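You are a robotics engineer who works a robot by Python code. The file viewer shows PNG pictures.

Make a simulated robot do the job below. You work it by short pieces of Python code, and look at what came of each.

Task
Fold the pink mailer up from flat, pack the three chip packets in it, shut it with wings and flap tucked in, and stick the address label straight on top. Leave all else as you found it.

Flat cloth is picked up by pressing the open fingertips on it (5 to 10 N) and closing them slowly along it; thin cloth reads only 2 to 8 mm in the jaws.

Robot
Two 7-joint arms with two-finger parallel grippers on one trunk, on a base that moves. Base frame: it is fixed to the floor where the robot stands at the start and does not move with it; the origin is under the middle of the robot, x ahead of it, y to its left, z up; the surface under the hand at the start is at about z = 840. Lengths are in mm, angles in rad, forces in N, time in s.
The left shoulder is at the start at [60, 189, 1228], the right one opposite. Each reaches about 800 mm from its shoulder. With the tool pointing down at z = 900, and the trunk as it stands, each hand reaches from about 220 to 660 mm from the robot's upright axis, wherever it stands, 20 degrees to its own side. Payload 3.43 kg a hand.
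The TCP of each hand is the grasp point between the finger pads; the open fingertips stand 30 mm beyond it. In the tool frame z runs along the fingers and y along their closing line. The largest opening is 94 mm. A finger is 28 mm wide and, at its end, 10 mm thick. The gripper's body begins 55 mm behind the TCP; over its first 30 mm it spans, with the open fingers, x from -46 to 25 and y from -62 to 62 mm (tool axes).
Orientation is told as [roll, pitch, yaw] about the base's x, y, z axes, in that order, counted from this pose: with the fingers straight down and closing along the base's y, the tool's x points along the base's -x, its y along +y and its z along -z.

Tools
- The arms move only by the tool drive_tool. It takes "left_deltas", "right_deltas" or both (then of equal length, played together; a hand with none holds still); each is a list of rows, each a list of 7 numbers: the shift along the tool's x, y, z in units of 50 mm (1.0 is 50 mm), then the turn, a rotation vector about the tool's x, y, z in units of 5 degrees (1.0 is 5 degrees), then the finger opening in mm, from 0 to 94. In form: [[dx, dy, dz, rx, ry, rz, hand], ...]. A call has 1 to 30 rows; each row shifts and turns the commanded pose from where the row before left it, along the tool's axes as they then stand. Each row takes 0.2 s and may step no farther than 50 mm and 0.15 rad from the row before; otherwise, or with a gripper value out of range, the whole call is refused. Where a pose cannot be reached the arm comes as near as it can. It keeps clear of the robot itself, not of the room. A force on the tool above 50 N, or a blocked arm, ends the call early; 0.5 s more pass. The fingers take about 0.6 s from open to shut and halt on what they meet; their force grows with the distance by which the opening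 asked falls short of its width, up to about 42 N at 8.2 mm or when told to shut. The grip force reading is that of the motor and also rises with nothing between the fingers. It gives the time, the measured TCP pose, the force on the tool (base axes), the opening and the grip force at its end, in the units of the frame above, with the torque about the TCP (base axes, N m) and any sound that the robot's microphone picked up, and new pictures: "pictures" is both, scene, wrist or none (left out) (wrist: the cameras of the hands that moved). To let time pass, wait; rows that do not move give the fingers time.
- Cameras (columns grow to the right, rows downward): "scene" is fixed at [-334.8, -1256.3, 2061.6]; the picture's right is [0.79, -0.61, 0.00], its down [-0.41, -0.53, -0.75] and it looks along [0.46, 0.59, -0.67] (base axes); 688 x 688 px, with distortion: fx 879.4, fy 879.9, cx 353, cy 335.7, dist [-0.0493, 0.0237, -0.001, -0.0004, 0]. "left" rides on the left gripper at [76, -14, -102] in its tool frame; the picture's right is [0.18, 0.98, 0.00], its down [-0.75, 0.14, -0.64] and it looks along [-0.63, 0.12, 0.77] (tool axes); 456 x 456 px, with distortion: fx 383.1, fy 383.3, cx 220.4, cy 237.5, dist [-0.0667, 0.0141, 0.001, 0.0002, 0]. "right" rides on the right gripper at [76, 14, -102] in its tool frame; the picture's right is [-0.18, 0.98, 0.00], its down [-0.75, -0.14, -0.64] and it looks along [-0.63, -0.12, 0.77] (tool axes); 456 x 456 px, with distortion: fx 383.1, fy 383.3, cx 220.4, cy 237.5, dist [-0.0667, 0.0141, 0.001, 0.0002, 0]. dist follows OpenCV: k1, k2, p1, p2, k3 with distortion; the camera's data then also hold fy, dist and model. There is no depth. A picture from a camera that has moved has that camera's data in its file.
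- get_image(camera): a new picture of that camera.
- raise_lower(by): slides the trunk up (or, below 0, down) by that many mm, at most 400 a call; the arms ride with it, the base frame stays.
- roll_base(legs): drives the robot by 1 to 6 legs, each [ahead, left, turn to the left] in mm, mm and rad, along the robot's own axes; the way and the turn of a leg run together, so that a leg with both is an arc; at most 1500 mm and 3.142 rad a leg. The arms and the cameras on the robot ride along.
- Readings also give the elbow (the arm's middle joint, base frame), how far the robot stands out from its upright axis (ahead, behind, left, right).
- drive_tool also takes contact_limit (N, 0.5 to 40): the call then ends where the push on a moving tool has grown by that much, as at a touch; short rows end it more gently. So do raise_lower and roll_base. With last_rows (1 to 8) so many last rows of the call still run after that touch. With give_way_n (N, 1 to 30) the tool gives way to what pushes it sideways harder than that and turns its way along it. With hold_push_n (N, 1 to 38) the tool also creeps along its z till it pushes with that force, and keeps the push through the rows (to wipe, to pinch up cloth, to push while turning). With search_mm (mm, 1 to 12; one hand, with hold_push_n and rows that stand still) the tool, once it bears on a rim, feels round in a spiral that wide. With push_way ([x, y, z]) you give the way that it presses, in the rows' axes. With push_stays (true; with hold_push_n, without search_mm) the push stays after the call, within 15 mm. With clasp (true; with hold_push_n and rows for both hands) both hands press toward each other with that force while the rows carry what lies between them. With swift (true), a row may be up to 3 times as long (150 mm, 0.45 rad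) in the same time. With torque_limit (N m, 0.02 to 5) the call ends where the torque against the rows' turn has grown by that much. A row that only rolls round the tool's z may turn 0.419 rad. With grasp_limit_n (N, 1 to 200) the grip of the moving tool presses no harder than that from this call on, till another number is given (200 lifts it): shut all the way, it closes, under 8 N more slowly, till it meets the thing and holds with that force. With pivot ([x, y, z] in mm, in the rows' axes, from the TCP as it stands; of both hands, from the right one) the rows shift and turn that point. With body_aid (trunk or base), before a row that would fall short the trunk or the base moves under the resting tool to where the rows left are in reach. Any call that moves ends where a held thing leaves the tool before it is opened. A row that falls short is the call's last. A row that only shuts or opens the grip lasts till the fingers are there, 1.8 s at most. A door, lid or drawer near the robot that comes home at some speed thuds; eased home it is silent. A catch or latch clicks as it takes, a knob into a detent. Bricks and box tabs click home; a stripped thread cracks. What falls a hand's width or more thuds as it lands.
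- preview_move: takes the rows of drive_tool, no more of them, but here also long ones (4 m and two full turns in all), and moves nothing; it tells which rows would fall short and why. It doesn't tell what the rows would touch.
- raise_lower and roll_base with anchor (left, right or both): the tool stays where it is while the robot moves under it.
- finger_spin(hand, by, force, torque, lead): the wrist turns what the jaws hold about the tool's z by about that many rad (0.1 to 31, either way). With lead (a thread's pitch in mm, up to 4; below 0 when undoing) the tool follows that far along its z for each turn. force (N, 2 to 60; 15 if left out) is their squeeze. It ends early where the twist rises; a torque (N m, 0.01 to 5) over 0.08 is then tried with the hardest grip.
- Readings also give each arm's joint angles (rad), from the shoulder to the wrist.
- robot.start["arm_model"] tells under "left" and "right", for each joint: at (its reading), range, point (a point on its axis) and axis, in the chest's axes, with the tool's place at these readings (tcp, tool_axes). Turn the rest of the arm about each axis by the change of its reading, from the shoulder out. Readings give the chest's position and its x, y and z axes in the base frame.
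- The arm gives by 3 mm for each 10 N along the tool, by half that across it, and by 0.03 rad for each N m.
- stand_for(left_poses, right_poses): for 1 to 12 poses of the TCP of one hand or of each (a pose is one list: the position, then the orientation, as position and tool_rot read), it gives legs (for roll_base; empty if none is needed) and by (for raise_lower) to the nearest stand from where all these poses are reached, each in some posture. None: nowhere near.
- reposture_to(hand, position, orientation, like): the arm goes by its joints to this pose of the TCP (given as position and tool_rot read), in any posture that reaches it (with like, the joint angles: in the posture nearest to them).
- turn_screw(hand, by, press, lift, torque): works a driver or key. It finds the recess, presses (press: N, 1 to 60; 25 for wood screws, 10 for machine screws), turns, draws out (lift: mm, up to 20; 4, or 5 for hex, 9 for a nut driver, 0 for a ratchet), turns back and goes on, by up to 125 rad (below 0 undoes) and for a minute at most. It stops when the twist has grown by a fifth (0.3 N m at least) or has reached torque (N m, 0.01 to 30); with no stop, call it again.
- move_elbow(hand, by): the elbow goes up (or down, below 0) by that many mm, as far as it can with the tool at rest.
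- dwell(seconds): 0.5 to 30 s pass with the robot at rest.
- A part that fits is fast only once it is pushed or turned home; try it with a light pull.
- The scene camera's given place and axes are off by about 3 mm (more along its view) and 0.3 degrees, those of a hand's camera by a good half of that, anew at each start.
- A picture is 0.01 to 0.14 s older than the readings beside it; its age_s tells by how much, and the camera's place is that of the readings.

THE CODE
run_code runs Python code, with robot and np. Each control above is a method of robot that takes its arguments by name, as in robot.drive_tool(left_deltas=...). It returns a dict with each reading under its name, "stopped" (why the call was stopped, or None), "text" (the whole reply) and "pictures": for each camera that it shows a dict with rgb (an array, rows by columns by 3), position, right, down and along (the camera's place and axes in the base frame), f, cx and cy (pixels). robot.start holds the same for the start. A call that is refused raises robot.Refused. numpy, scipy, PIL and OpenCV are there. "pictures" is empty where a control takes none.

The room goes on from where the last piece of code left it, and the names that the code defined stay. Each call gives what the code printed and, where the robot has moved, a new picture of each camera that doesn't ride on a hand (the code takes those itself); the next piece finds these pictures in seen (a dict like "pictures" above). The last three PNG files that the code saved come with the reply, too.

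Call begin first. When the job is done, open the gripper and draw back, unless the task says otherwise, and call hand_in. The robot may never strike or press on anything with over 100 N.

Request:
begin()

```text
The code runs in /workdir/runs/start0.
t: 0.0
left_position: [414.1, 13.4, 1071.3]
left_tool_rot: [0.001, 0.002, 0.001]
left_force: [0.4, 1.0, 0.7]
left_moment: [-0.03, -0.02, -0.01]
left_width: 93.9
left_grip_force: 0.0
left_joint angles: [-0.459, 0.431, 0.298, 1.742, 0.0, 0.67, 0.459]
left_elbow: [238.8, 100.8, 1467.9]
right_position: [322.0, -259.4, 1085.8]
right_tool_rot: [0.0, 0.003, 0.001]
right_force: [0.8, 0.4, 0.7]
right_moment: [0.02, -0.01, -0.01]
right_width: 94.2
right_grip_force: 0.1
right_joint angles: [0.26, 0.089, 0.351, 2.215, 0.0, 0.487, -0.26]
right_elbow: [167.9, -219.3, 1514.4]
trunk travel left (down, up): [-800.0, 190.0]
robot x, y, heading: [2.5, 1.9, 0.002]
stands out: [467.0, 230.0, 276.0, 321.0]
chest position: [1.4, -0.9, 1227.3]
chest axes: [[1.0, 0.0, -0.0012], [0.0, 1.0, 0.0007], [0.0012, -0.0007, 1.0]]
at 0 s; pictures: scene
```

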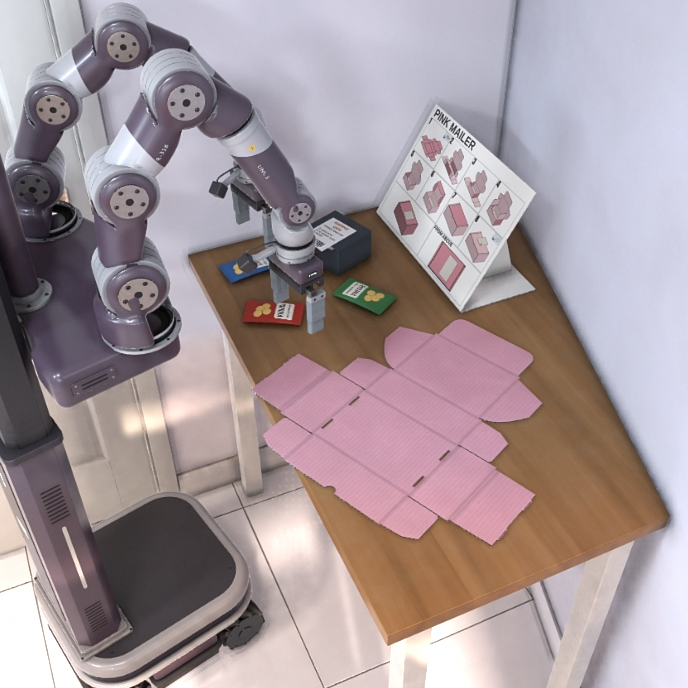

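```python
from PIL import Image
import cv2, json
print(robot.start.keys())
print(robot.start['arm_model'])
s=robot.get_image(camera='scene')
print(s.keys())
p=s['pictures']['scene']; print({k:v for k,v in p.items() if k!='rgb'})
Image.fromarray(p['rgb']).crop((360,80,560,330)).resize((1000,1250),Image.LANCZOS).save('a.png')
l=robot.get_image(camera='left')['pictures']['left']
r=robot.get_image(camera='right')['pictures']['right']
print({k:v for k,v in l.items() if k!='rgb'})
Image.fromarray(np.hstack([l['rgb'],r['rgb']])).resize((1824,912),Image.LANCZOS).save('b.png')
Image.fromarray(p['rgb']).crop((200,190,580,570)).resize((1140,1140),Image.LANCZOS).save('c.png')
```

```text
dict_keys(['stopped', 'text', 't', 'left_position', 'left_tool_rot', 'left_force', 'left_moment', 'left_width', 'left_grip_force', 'left_joint angles', 'left_elbow', 'right_position', 'right_tool_rot', 'right_force', 'right_moment', 'right_width', 'right_grip_force', 'right_joint angles', 'right_elbow', 'trunk travel left (down, up)', 'robot x, y, heading', 'stands out', 'chest position', 'chest axes', 'pictures', 'arm_model'])
{'left': {'at': [-0.45937, 0.43022, 0.29828, 1.74236, -0.00017, 0.67038, 0.45955], 'range': [[-2.25147, 2.25147], [-0.31416, 2.70526], [-0.45379, 1.65806], [0.03491, 2.56563], [-2.86234, 2.86234], [-2.00713, 0.95993], [-3.00197, 3.00197]], 'point': [[58.6, 189.6, -99.7], [58.5, 189.7, 0.3], [117.6, 160.4, 144.7], [235.5, 102.1, 240.3], [308.1, 66.2, 194.1], [410.7, 15.4, 50.2], [410.8, 15.4, -19.8]], 'axis': [[-0.0012, 0.0007, 1.0], [0.4434, 0.8963, -0.0001], [0.4434, 0.8963, -0.0001], [0.4434, 0.8963, -0.0001], [-0.558, 0.2761, 0.7825], [0.4436, 0.8962, 0.0001], [-0.0015, 0.0007, 1.0]], 'slides': [False, False, False, False, False, False, False], 'tcp': [411.0, 15.3, -154.8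], 'tool_axes': [[-1.0, 0.0, -0.0015], [0.0, 1.0, -0.0007], [0.0015, -0.0007, -1.0]]}, 'right': {'at': [0.26058, 0.08954, 0.35011, 2.21465, 0.0, 0.48712, -0.26075], 'range': [[-2.25147, 2.25147], [-0.31416, 2.70526], [-0.45379, 1.65806], [0.03491, 2.56563], [-2.86234, 2.86234], [-2.00713, 0.95993], [-3.00197, 3.00197]], 'point': [[58.6, -188.0, -99.4], [58.5, -188.0, 0.6], [72.0, -191.5, 158.8], [167.4, -216.9, 287.8], [236.3, -235.3, 227.6], [319.7, -257.6, 65.2], [319.8, -257.6, -4.8]], 'axis': [[0.0012, -0.0007, -1.0], [0.2576, 0.9662, -0.0004], [0.2576, 0.9662, -0.0004], [0.2576, 0.9662, -0.0004], [0.4535, -0.1212, -0.883], [0.2576, 0.9662, -0.0004], [0.0014, -0.0007, -1.0]], 'slides': [False, False, False, False, False, False, False], 'tcp': [320.0, -257.7, -139.8], 'tool_axes': [[-1.0, -0.0001, -0.0014], [-0.0001, 1.0, -0.0007], [0.0014, -0.0007, -1.0]]}}
dict_keys(['stopped', 'text', 'taken', 'pictures'])
{'position': array([ -334.8, -1256.3,  2061.6]), 'right': array([ 0.7891, -0.6143,  0.    ]), 'down': array([-0.409 , -0.5253, -0.7462]), 'along': array([ 0.4584,  0.5888, -0.6657]), 'f': 879.4, 'cx': 353.0, 'cy': 335.7, 'fy': 879.9, 'dist': array([-0.0493,  0.0237, -0.001 , -0.0004,  0.    ]), 'model': 'radial', 'age_s': 0.095}
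{'position': array([ 3.3570e+02, -6.0000e-01,  1.1727e+03]), 'right': array([-0.1815,  0.9834,  0.0014]), 'down': array([0.7542, 0.1383, 0.6419]), 'along': array([ 0.6311,  0.1175, -0.7668]), 'f': 383.1, 'cx': 220.4, 'cy': 237.5, 'fy': 383.3, 'dist': array([-0.0667,  0.0141,  0.001 ,  0.0002,  0.    ]), 'model': 'radial', 'age_s': 0.025}
at 0 s; pictures: a.png, b.png, c.png
```

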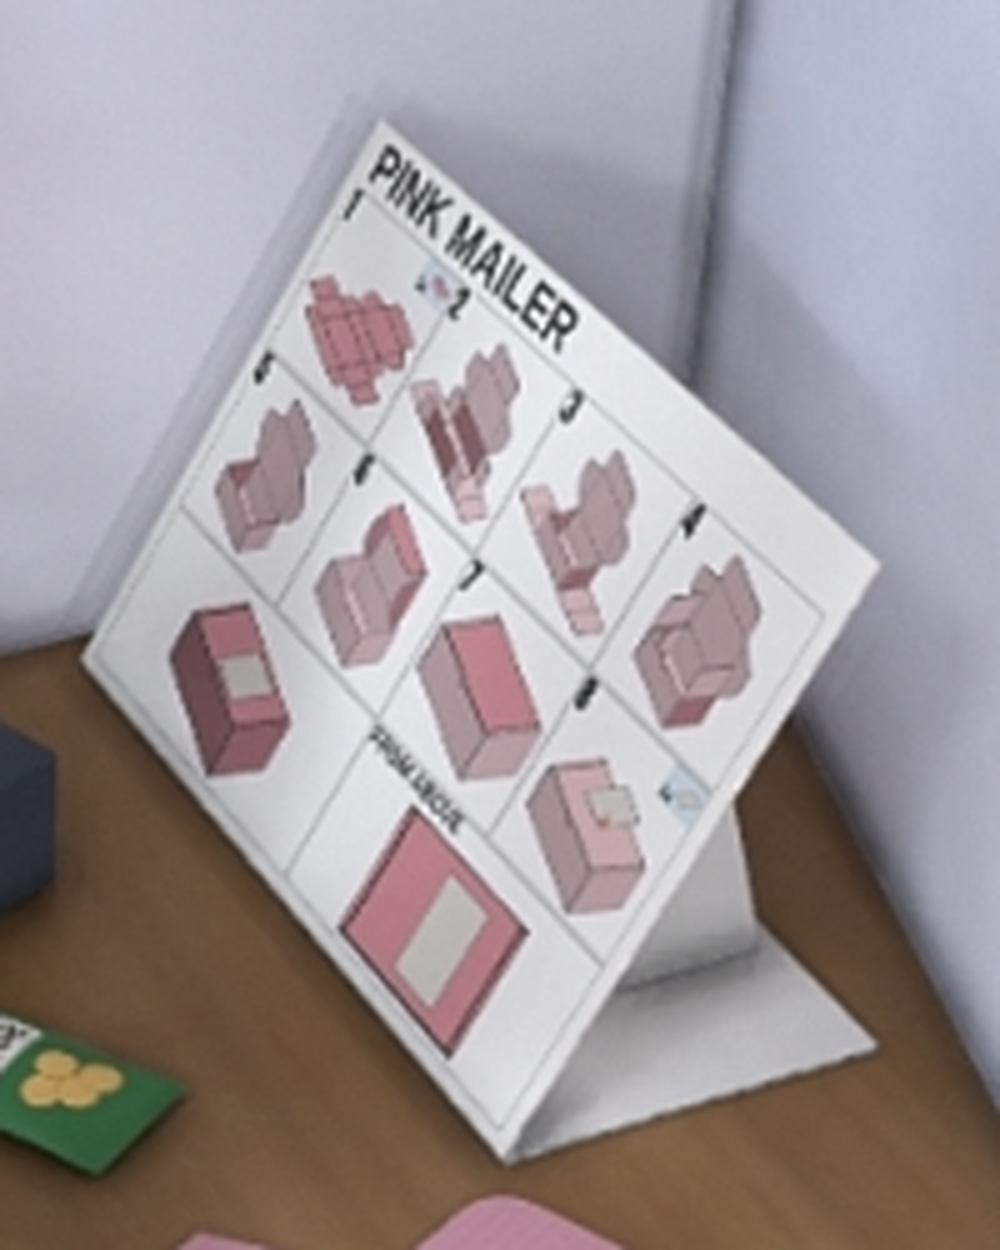

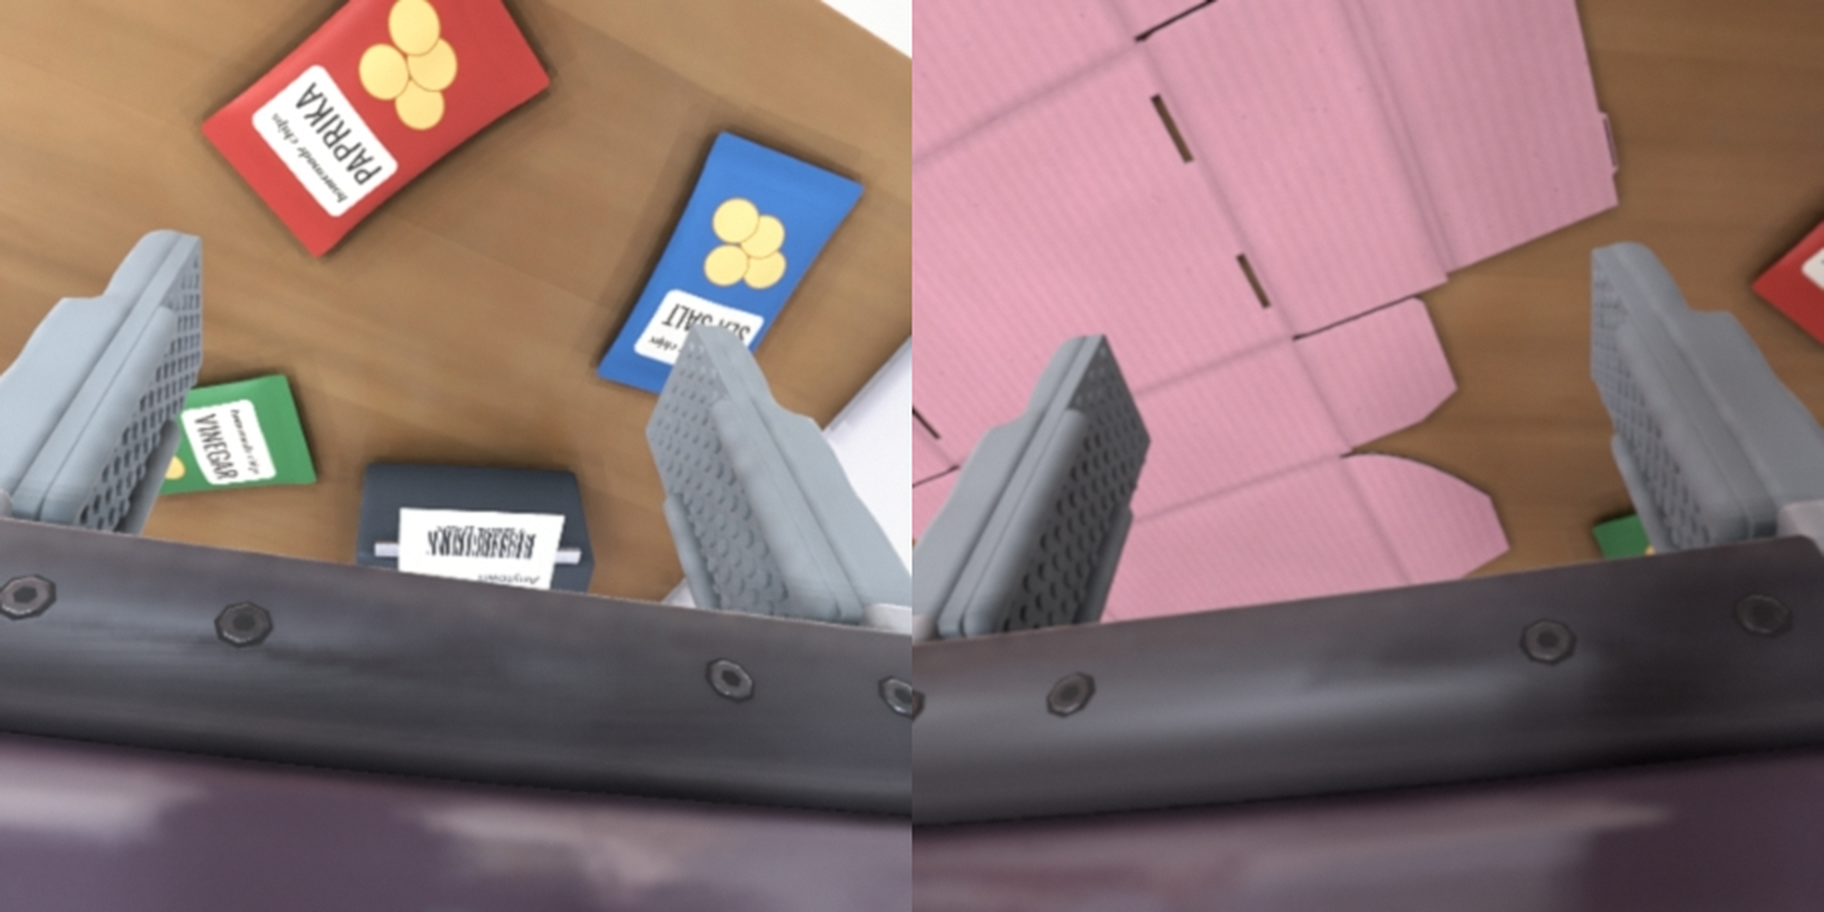

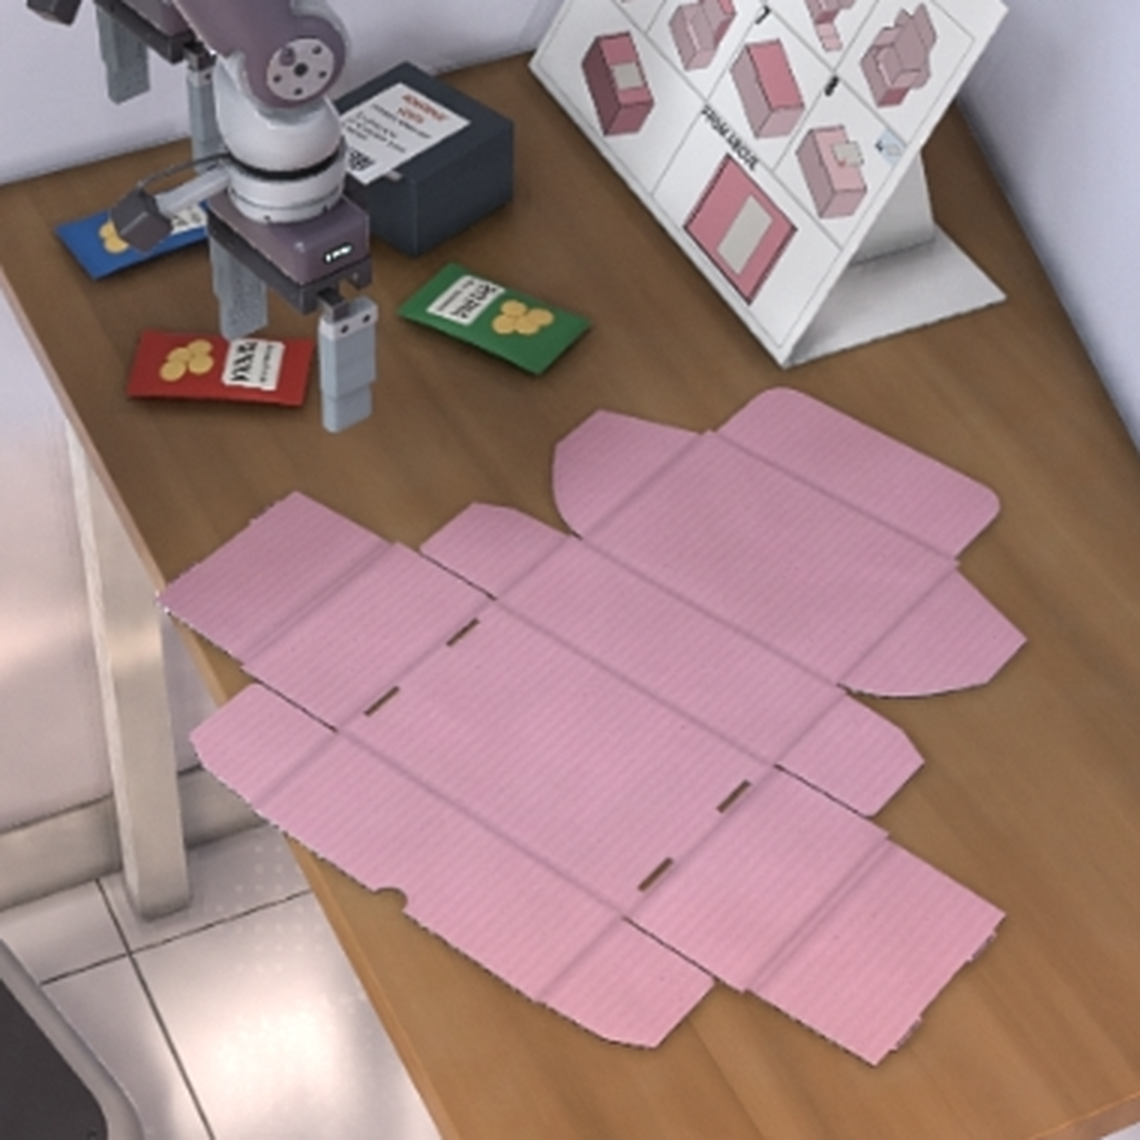

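```python
from scipy.spatial.transform import Rotation as Rot
from PIL import ImageDraw
np.set_printoptions(precision=2,suppress=True,linewidth=160)
def camR(p): 
    R=np.array([p['right'],p['down'],p['along']],float)
    U,_,Vt=np.linalg.svd(R); return U@Vt
def proj(p,P):
    P=np.asarray(P,float); sh=P.shape[:-1]
    q=(P.reshape(-1,3)-p['position'])@camR(p).T
    x=q[:,0]/q[:,2]; y=q[:,1]/q[:,2]
    k1,k2,p1,p2,k3=p['dist']; r2=x*x+y*y
    d=1+k1*r2+k2*r2*r2+k3*r2**3
    xd=x*d+2*p1*x*y+p2*(r2+2*x*x); yd=y*d+p1*(r2+2*y*y)+2*p2*x*y
    uv=np.stack([p['f']*xd+p['cx'],p['fy']*yd+p['cy']],-1)
    uv[(q[:,2]<=1)|(r2>2.0)]=-1e4
    return uv.reshape(sh+(2,))
def ray(p,uv):
    K=np.array([[p['f'],0,p['cx']],[0,p['fy'],p['cy']],[0,0,1]])
    n=cv2.undistortPoints(np.array(uv,float).reshape(-1,1,2),K,np.array(p['dist'],float)).reshape(-1,2)
    d=np.c_[n,np.ones(len(n))]@camR(p)
    return d/np.linalg.norm(d,axis=1)[:,None]
def onz(p,uv,z):
    d=ray(p,uv); t=(z-p['position'][2])/d[:,2]
    return p['position']+d*t[:,None]
def tri(obs):
    A=np.zeros((3,3)); b=np.zeros(3)
    for p,uv in obs:
        d=ray(p,uv)[0]; M=np.eye(3)-np.outer(d,d); A+=M; b+=M@p['position']
    X=np.linalg.solve(A,b)
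    return X,[np.linalg.norm(np.cross(X-p['position'],ray(p,uv)[0])) for p,uv in obs]
def ortho(p,z,xr,yr,s=1.5,grid=50):
    # x up, y left
    xs=np.arange(xr[1],xr[0],-1/s); ys=np.arange(yr[1],yr[0],-1/s)
    X,Y=np.meshgrid(xs,ys,indexing='ij')
    uv=proj(p,np.stack([X,Y,np.full_like(X,z)],-1)).astype(np.float32)
    im=Image.fromarray(cv2.remap(p['rgb'],uv[...,0],uv[...,1],cv2.INTER_CUBIC))
    d=ImageDraw.Draw(im,'RGBA')
    if grid:
        for x in range(int(np.ceil(xr[0]/grid))*grid,int(xr[1]),grid):
            v=(xr[1]-x)*s; d.line([0,v,im.width,v],fill=(0,255,255,70)); d.text((2,v),str(x),fill=(0,0,255,255))
        for y in range(int(np.ceil(yr[0]/grid))*grid,int(yr[1]),grid):
            u=(yr[1]-y)*s; d.line([u,0,u,im.height],fill=(0,255,255,70)); d.text((u+2,2),str(y),fill=(0,0,255,255))
    return im
S0=p;L0=l;R0=r
ortho(S0,841,(150,950),(-850,300),1.3).save('a.png')
ortho(R0,841,(200,700),(-600,0),2).save('b.png')
```

```text
at 0 s; pictures: a.png, b.png
```

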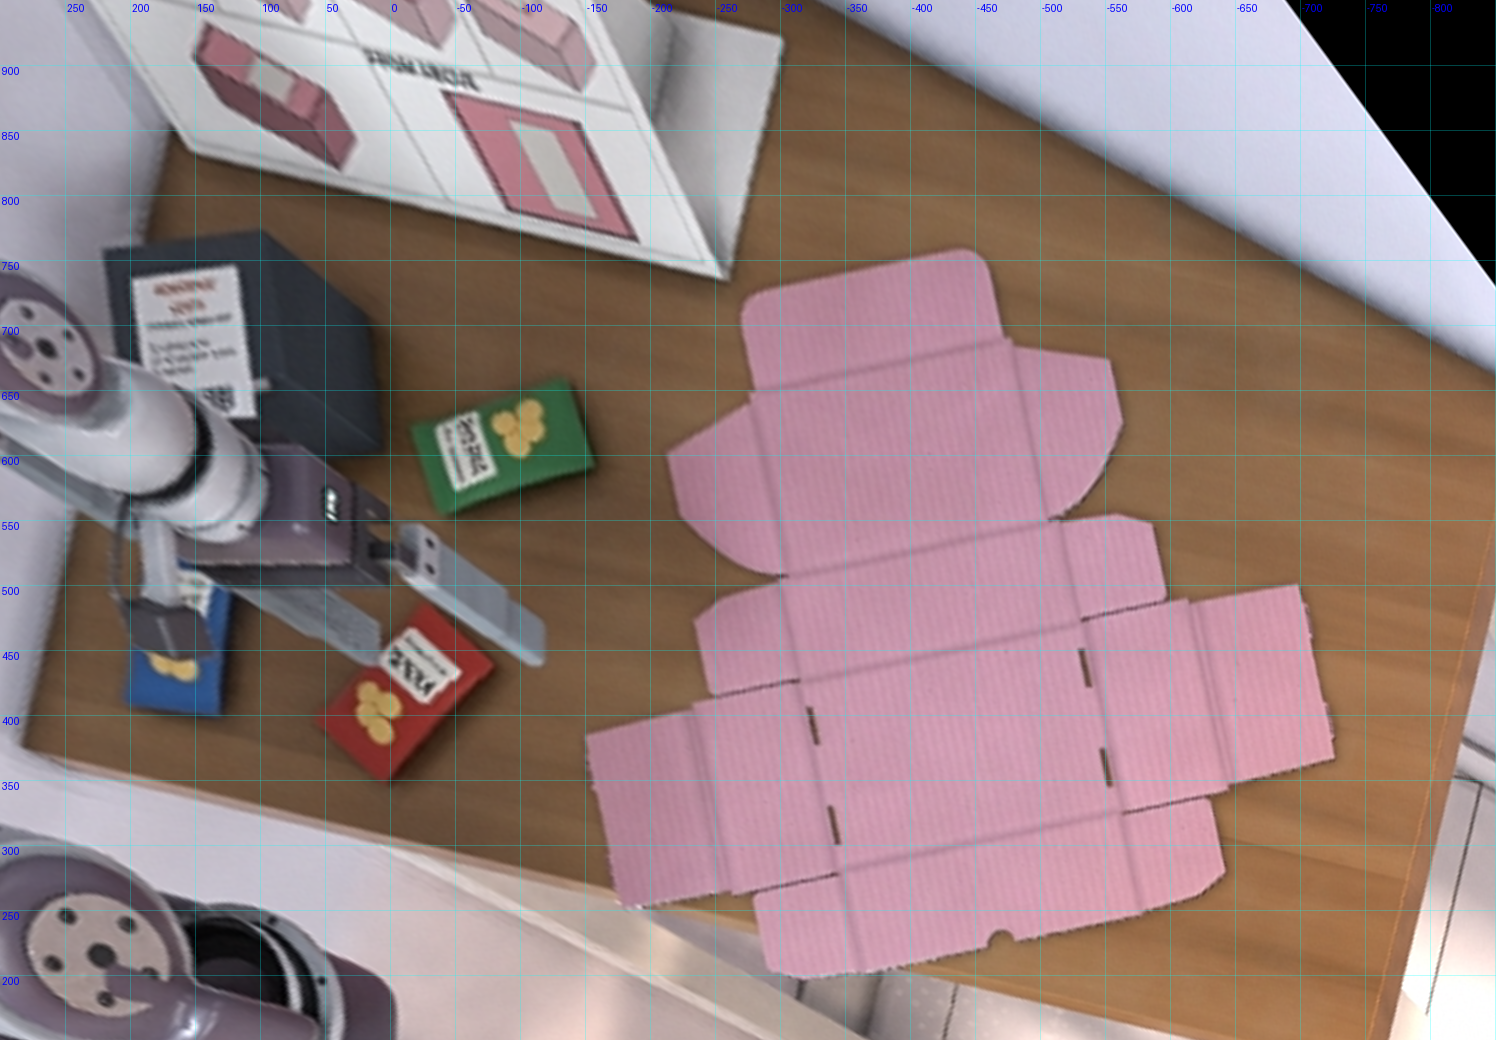

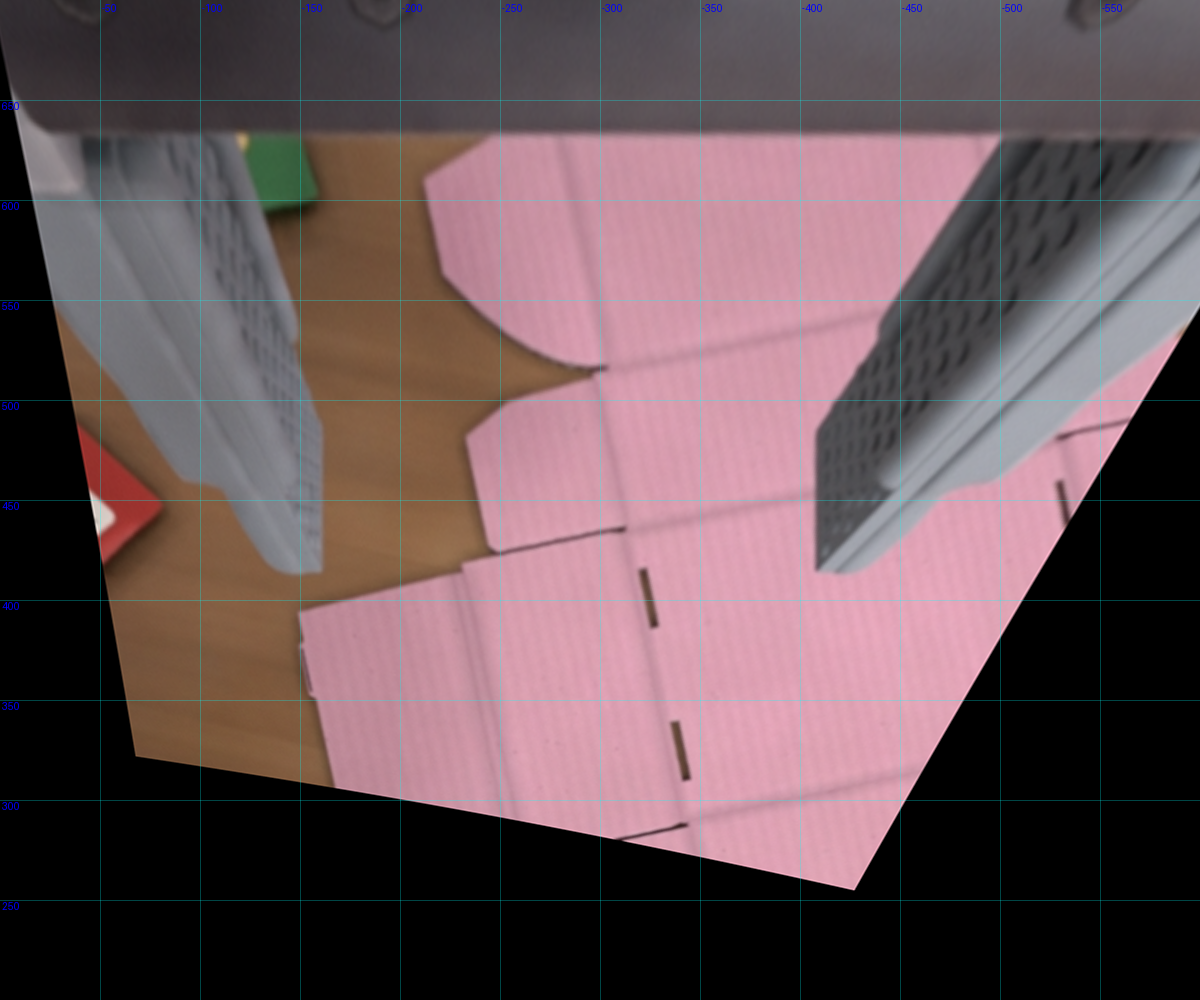

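```python
RD=np.diag([-1.,1,-1])
def rpy2R(r): return Rot.from_euler('xyz',r).as_matrix()@RD
def R2rpy(R): return Rot.from_matrix(R@RD).as_euler('xyz')
ST=dict(robot.start)
GR={'left':94.,'right':94.}
def upd(r):
    for k,v in r.items():
        if k not in('pictures',): ST[k]=v
    return r
def pose(h): return np.array(ST[h+'_position'],float),rpy2R(ST[h+'_tool_rot'])
def rep(r=None,hs=('left','right')):
    for h in hs:
        print(h[0],'p',np.array(ST[h+'_position']),'rpy',np.degrees(ST[h+'_tool_rot']).round(1),'F',np.array(ST[h+'_force']),'M',np.array(ST[h+'_moment']),'w',ST[h+'_width'],'gf',ST[h+'_grip_force'])
    if r is not None:
        if r.get('stopped'): print('STOPPED',r['stopped'])
        for line in r['text'].split('\n'):
            k=line.split(':')[0]
            if not(k.startswith(('left_','right_')) or k in('t','trunk travel left (down, up)','robot x, y, heading','stands out','chest position','chest axes')): print('  >',line)
def rows_from(p0,R0,path):
    rows=[]
    for p,R,g in path:
        d=R0.T@(p-p0)/50; rv=np.degrees(Rot.from_matrix(R0.T@R).as_rotvec())/5
        rows.append([*map(float,d),*map(float,rv),float(g)]); p0,R0=p,R
    return rows
def interp(p0,R0,p1,R1,n):
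    rv=Rot.from_matrix(R0.T@R1).as_rotvec()
    return [(p0+(p1-p0)*i/n,R0@Rot.from_rotvec(rv*i/n).as_matrix()) for i in range(1,n+1)]
def nsteps(p0,R0,p1,R1,step,astep):
    return max(1,int(np.ceil(np.linalg.norm(p1-p0)/step-1e-6)),int(np.ceil(Rot.from_matrix(R0.T@R1).magnitude()/astep-1e-6)))
def go(h,p=None,R=None,g=None,step=40,astep=0.12,quiet=False,**kw):
    p0,R0=pose(h)
    p=p0 if p is None else np.array(p,float); R=R0 if R is None else R
    if g is not None: GR[h]=g
    n=nsteps(p0,R0,p,R,step,astep)
    rows=rows_from(p0,R0,[(a,b,GR[h]) for a,b in interp(p0,R0,p,R,n)])
    for i in range(0,n,30):
        r=upd(robot.drive_tool(**{h+'_deltas':rows[i:i+30]},**kw))
        if r['stopped']: break
    if not quiet: rep(r,(h,))
    return r
def pic(c): return robot.get_image(camera=c)['pictures'][c]
def show(p,name,s=2,rot=True):
    im=Image.fromarray(p['rgb'])
    im=im.resize((int(im.width*s),int(im.height*s)),Image.LANCZOS)
    if rot: im=im.rotate(180)
    im.save(name)
def Rd(roll=0,pitch=0,yaw=0): return rpy2R(np.radians([roll,pitch,yaw]))
r=go('left',[520,20,1090],Rd(0,-48,-12))
print(r['text'])
B1=pic('left'); show(B1,'a.png',2.5)
```

```text
l p [ 517.8   20.5 1090.5] rpy [ -0.1 -47.9 -12.2] F [-0.9  0.1 -0.3] M [-0.02 -0.01 -0.02] w 93.9 gf 0.1
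  > left joints allow a turn about the tool's z of: [5.934, -1.222]
t: 2.9
left_position: [517.8, 20.5, 1090.5]
left_tool_rot: [-0.002, -0.836, -0.213]
left_force: [-0.9, 0.1, -0.3]
left_moment: [-0.02, -0.01, -0.02]
left_width: 93.9
left_grip_force: 0.1
left_joint angles: [-0.412, -0.312, 1.611, 1.018, -1.58, 0.145, 1.714]
left_elbow: [165.3, 143.0, 1385.5]
right_position: [322.3, -259.3, 1085.9]
right_tool_rot: [0.002, 0.003, 0.001]
right_force: [-0.4, -0.4, -0.7]
right_moment: [0.0, -0.03, 0.01]
right_width: 94.2
right_grip_force: 0.1
right_joint angles: [0.26, 0.113, 0.304, 2.238, 0.0, 0.49, -0.262]
right_elbow: [167.6, -217.6, 1514.2]
left joints allow a turn about the tool's z of: [5.934, -1.222]
trunk travel left (down, up): [-800.0, 190.0]
robot x, y, heading: [2.5, 1.9, 0.002]
stands out: [560.0, 230.0, 276.0, 321.0]
chest position: [1.2, -0.5, 1225.3]
chest axes: [[1.0, 0.0, -0.001], [0.0, 1.0, 0.0005], [0.001, -0.0005, 1.0]]
at 3 s; pictures: scene, a.png
```

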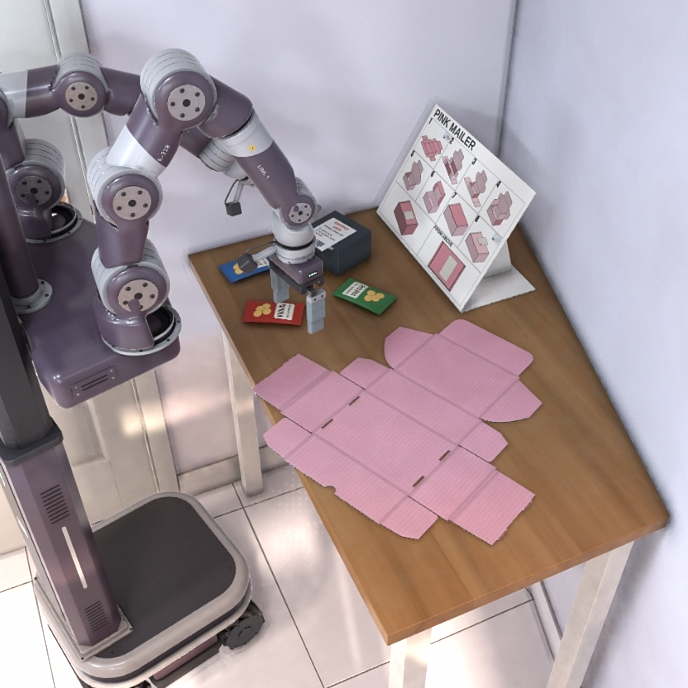

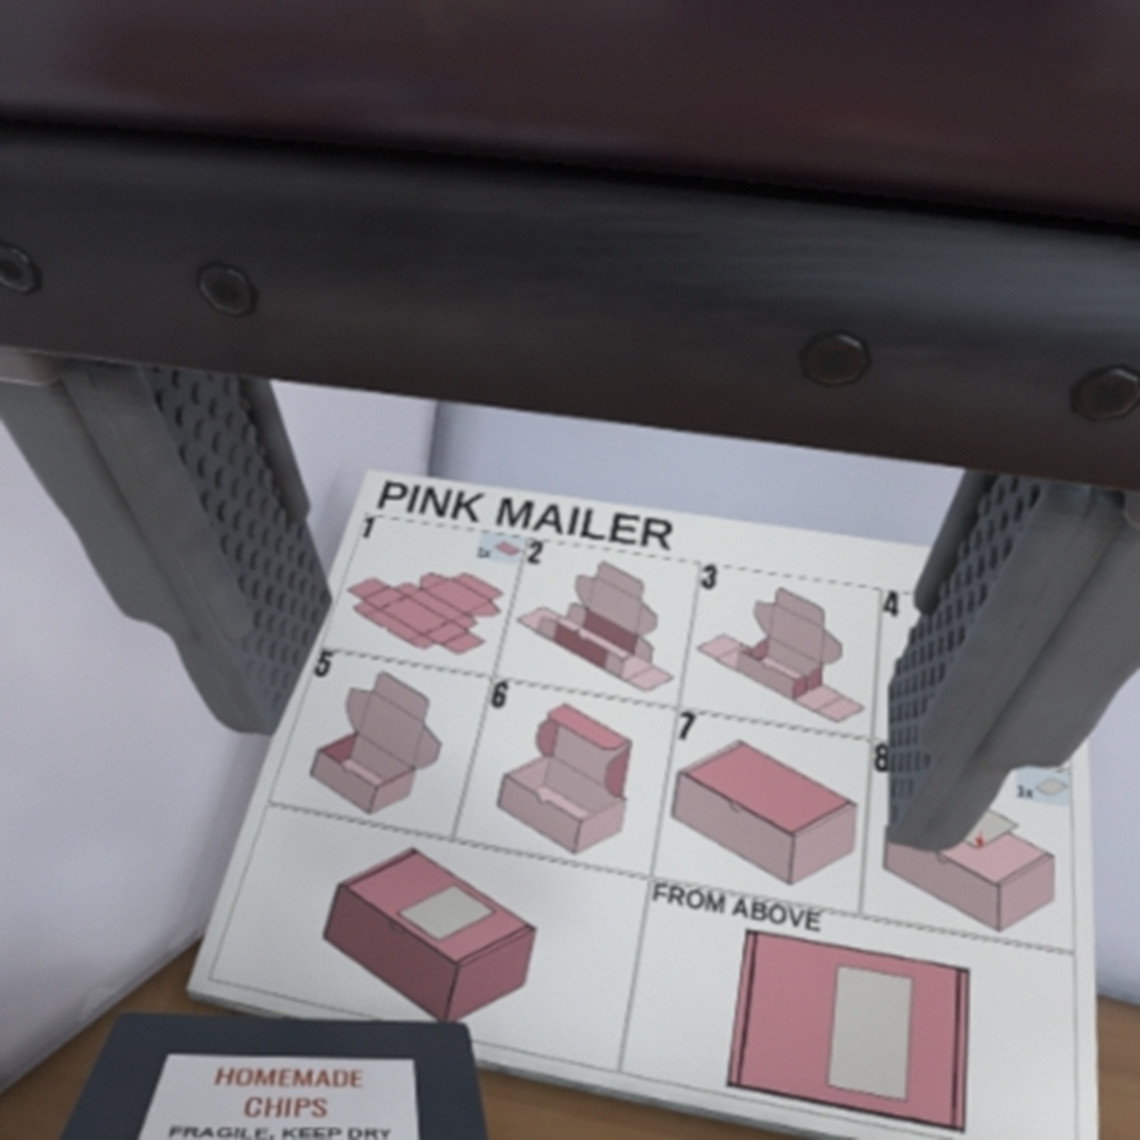

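```python
def unrot(u,v,s=2.5): return ((1140/2.5*s-u)/s-0.5,(1140/2.5*s-v)/s-0.5)
print(tri([(B1,unrot(367,470)),(S0,(360+380/5,80+120/5))]))
print(tri([(B1,unrot(188,990)),(S0,(360+82/5,80+658/5))]))
r=go('left',[650,-40,1080],Rd(0,-48,-12))
B2=pic('left'); show(B2,'a.png',2.5)
print(ST['left_joint angles'])
```

```text
(array([ 979.21,  116.18, 1101.79]), [np.float64(0.9243832115695022), np.float64(0.9243832115698619)])
(array([833.6 , 150.14, 844.71]), [np.float64(1.7988388716302464), np.float64(1.7988388716298103)])
l p [ 650.5  -41.2 1080.8] rpy [  0.5 -48.  -11.9] F [ 0.1  0.5 -0.7] M [ 0.   -0.04  0.02] w 93.9 gf 0.1
  > left joints allow a turn about the tool's z of: [5.236, -2.443]
[-0.426, 0.609, 0.691, 0.972, -1.337, 0.173, 1.478]
at 5 s; pictures: scene, a.png
```

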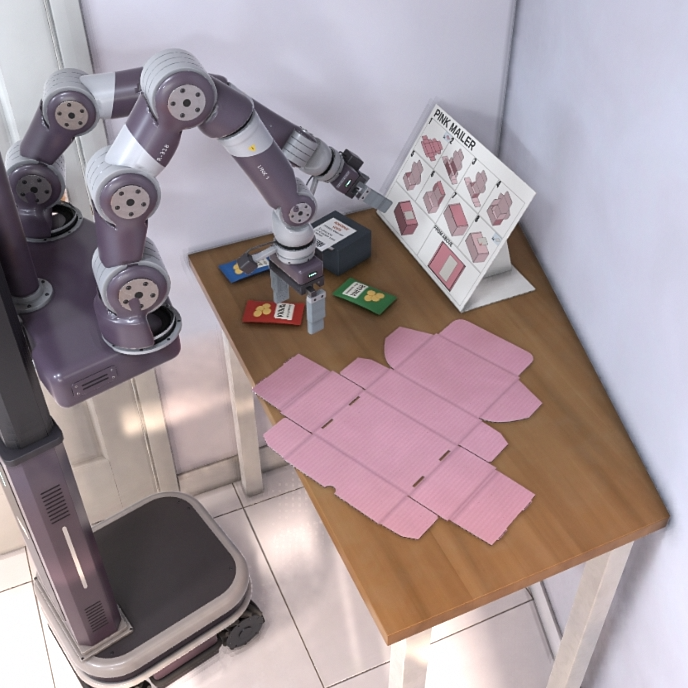

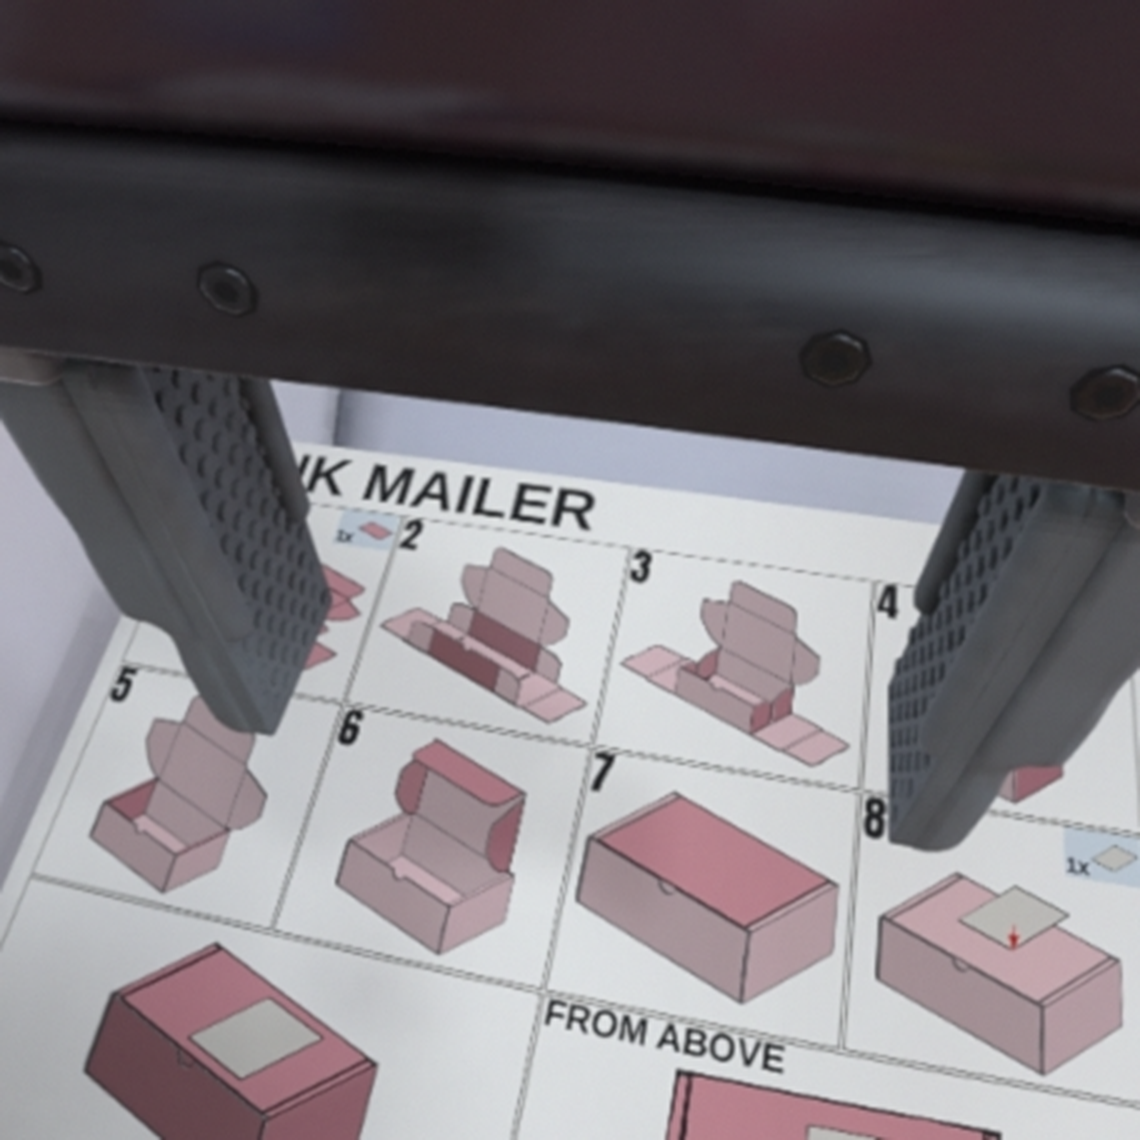

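```python
r=go('left',[660,-110,1080],Rd(0,-36,-25))
B3=pic('left'); show(B3,'a.png',2.5)
# rectify board
A=np.array([833.6,150.1,843]); Tt=np.array([979.2,116.2,1101.8]); Bq=onz(S0,[(360+508/5,80+1160/5)],841)[0]+[8,0,0]
e1=(Bq-A)/np.linalg.norm(Bq-A); e2=(Tt-A); e2-=e1*(e1@e2); Hh=np.linalg.norm(e2); e2/=Hh
print(Bq,e1,e2,np.linalg.norm(Bq-A),Hh)
def rect(p,O,e1,e2,ur,vr,s=3):
    us=np.arange(ur[0],ur[1],1/s); vs=np.arange(vr[1],vr[0],-1/s)
    V,U=np.meshgrid(vs,us,indexing='ij')
    uv=proj(p,O+U[...,None]*e1+V[...,None]*e2).astype(np.float32)
    return Image.fromarray(cv2.remap(p['rgb'],uv[...,0],uv[...,1],cv2.INTER_CUBIC))
rect(B3,A,e1,e2,(-10,440),(-10,310)).save('b.png')
```

```text
l p [ 662.9 -108.2 1080.6] rpy [ -0.3 -35.9 -25.3] F [ 0.5 -0.4  0. ] M [0.01 0.   0.  ] w 93.9 gf 0.1
  > left joints allow a turn about the tool's z of: [2.967, -2.967]
[ 745.04 -259.91  841.  ] [-0.21 -0.98 -0.  ] [ 0.49 -0.11  0.87] 419.46858841183297 298.8723096348737
at 6 s; pictures: scene, a.png, b.png
```

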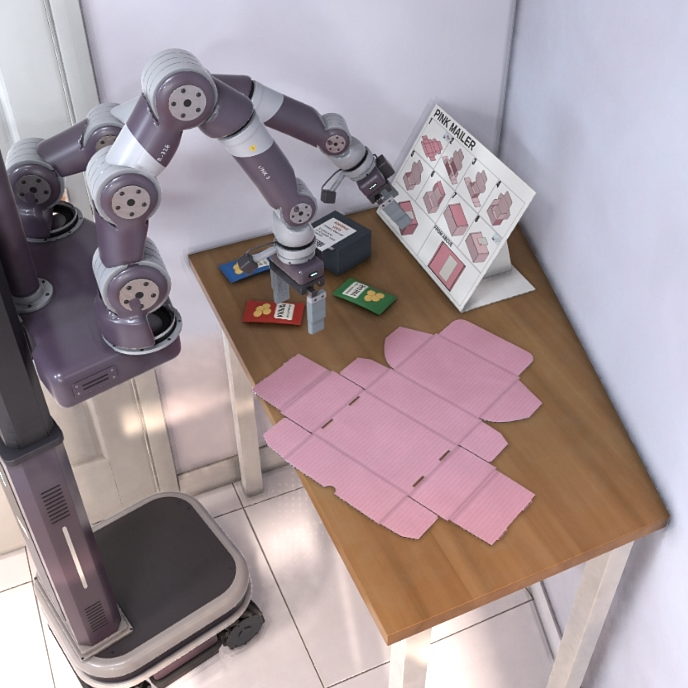

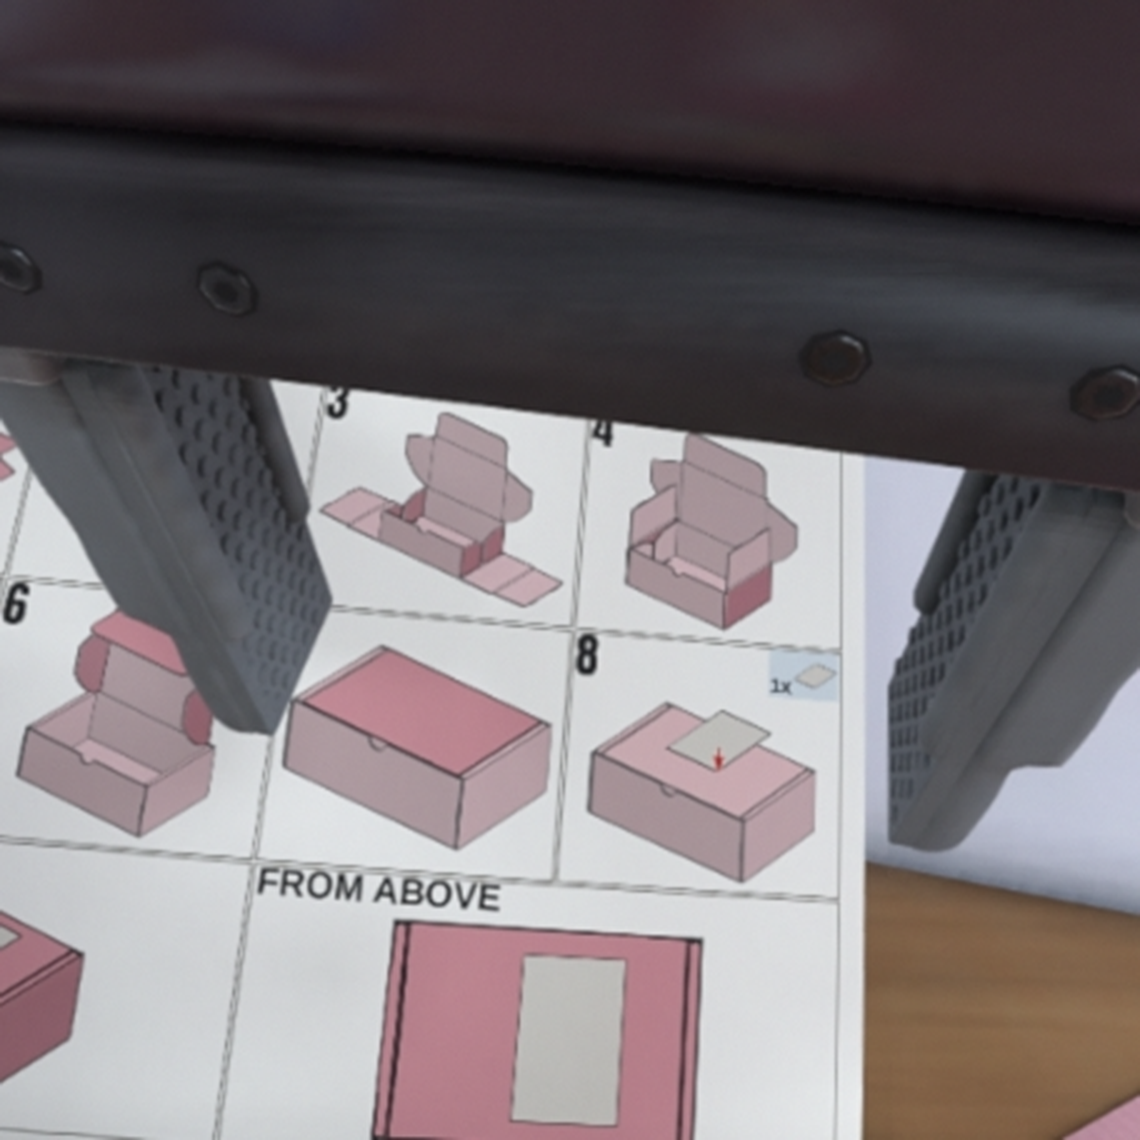

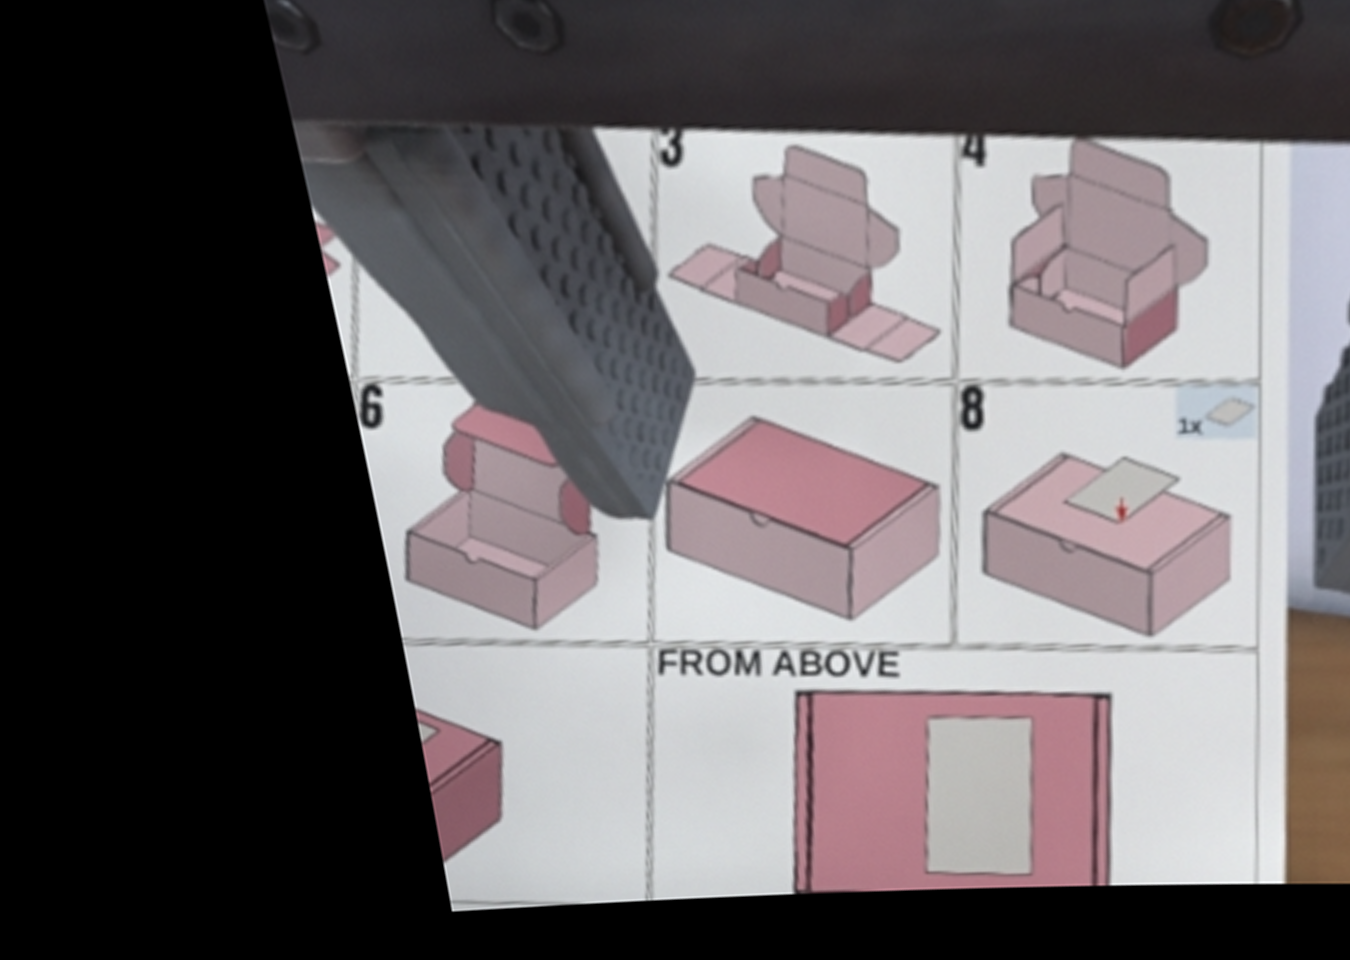

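```python
r=go('left',[590,60,1060],Rd(0,0,0))
D1=pic('left'); show(D1,'a.png',2)
r=go('left',[520,70,990],Rd(0,-25,0))
D2=pic('left'); show(D2,'b.png',2)
```

```text
l p [ 595.5   41.5 1061.2] rpy [-0.9 -4.7 -2.9] F [ 0.1 -0.2  0.4] M [0.02 0.01 0.03] w 93.9 gf 0.1
  > left hand out of reach, approached as far as the arm can: row 7 (row 7: joint 6 at its end (1 is at the shoulder); short by 21.0 mm and 0.087 rad)
  > left joints allow a turn about the tool's z of: [3.142, -2.793]
l p [519.1  69.3 990.4] rpy [ -0.2 -24.9   0.5] F [ 0.6  0.4 -0.3] M [ 0.    0.03 -0.02] w 93.9 gf 0.1
  > left joints allow a turn about the tool's z of: [5.061, -2.269]
at 9 s; pictures: scene, a.png, b.png
```

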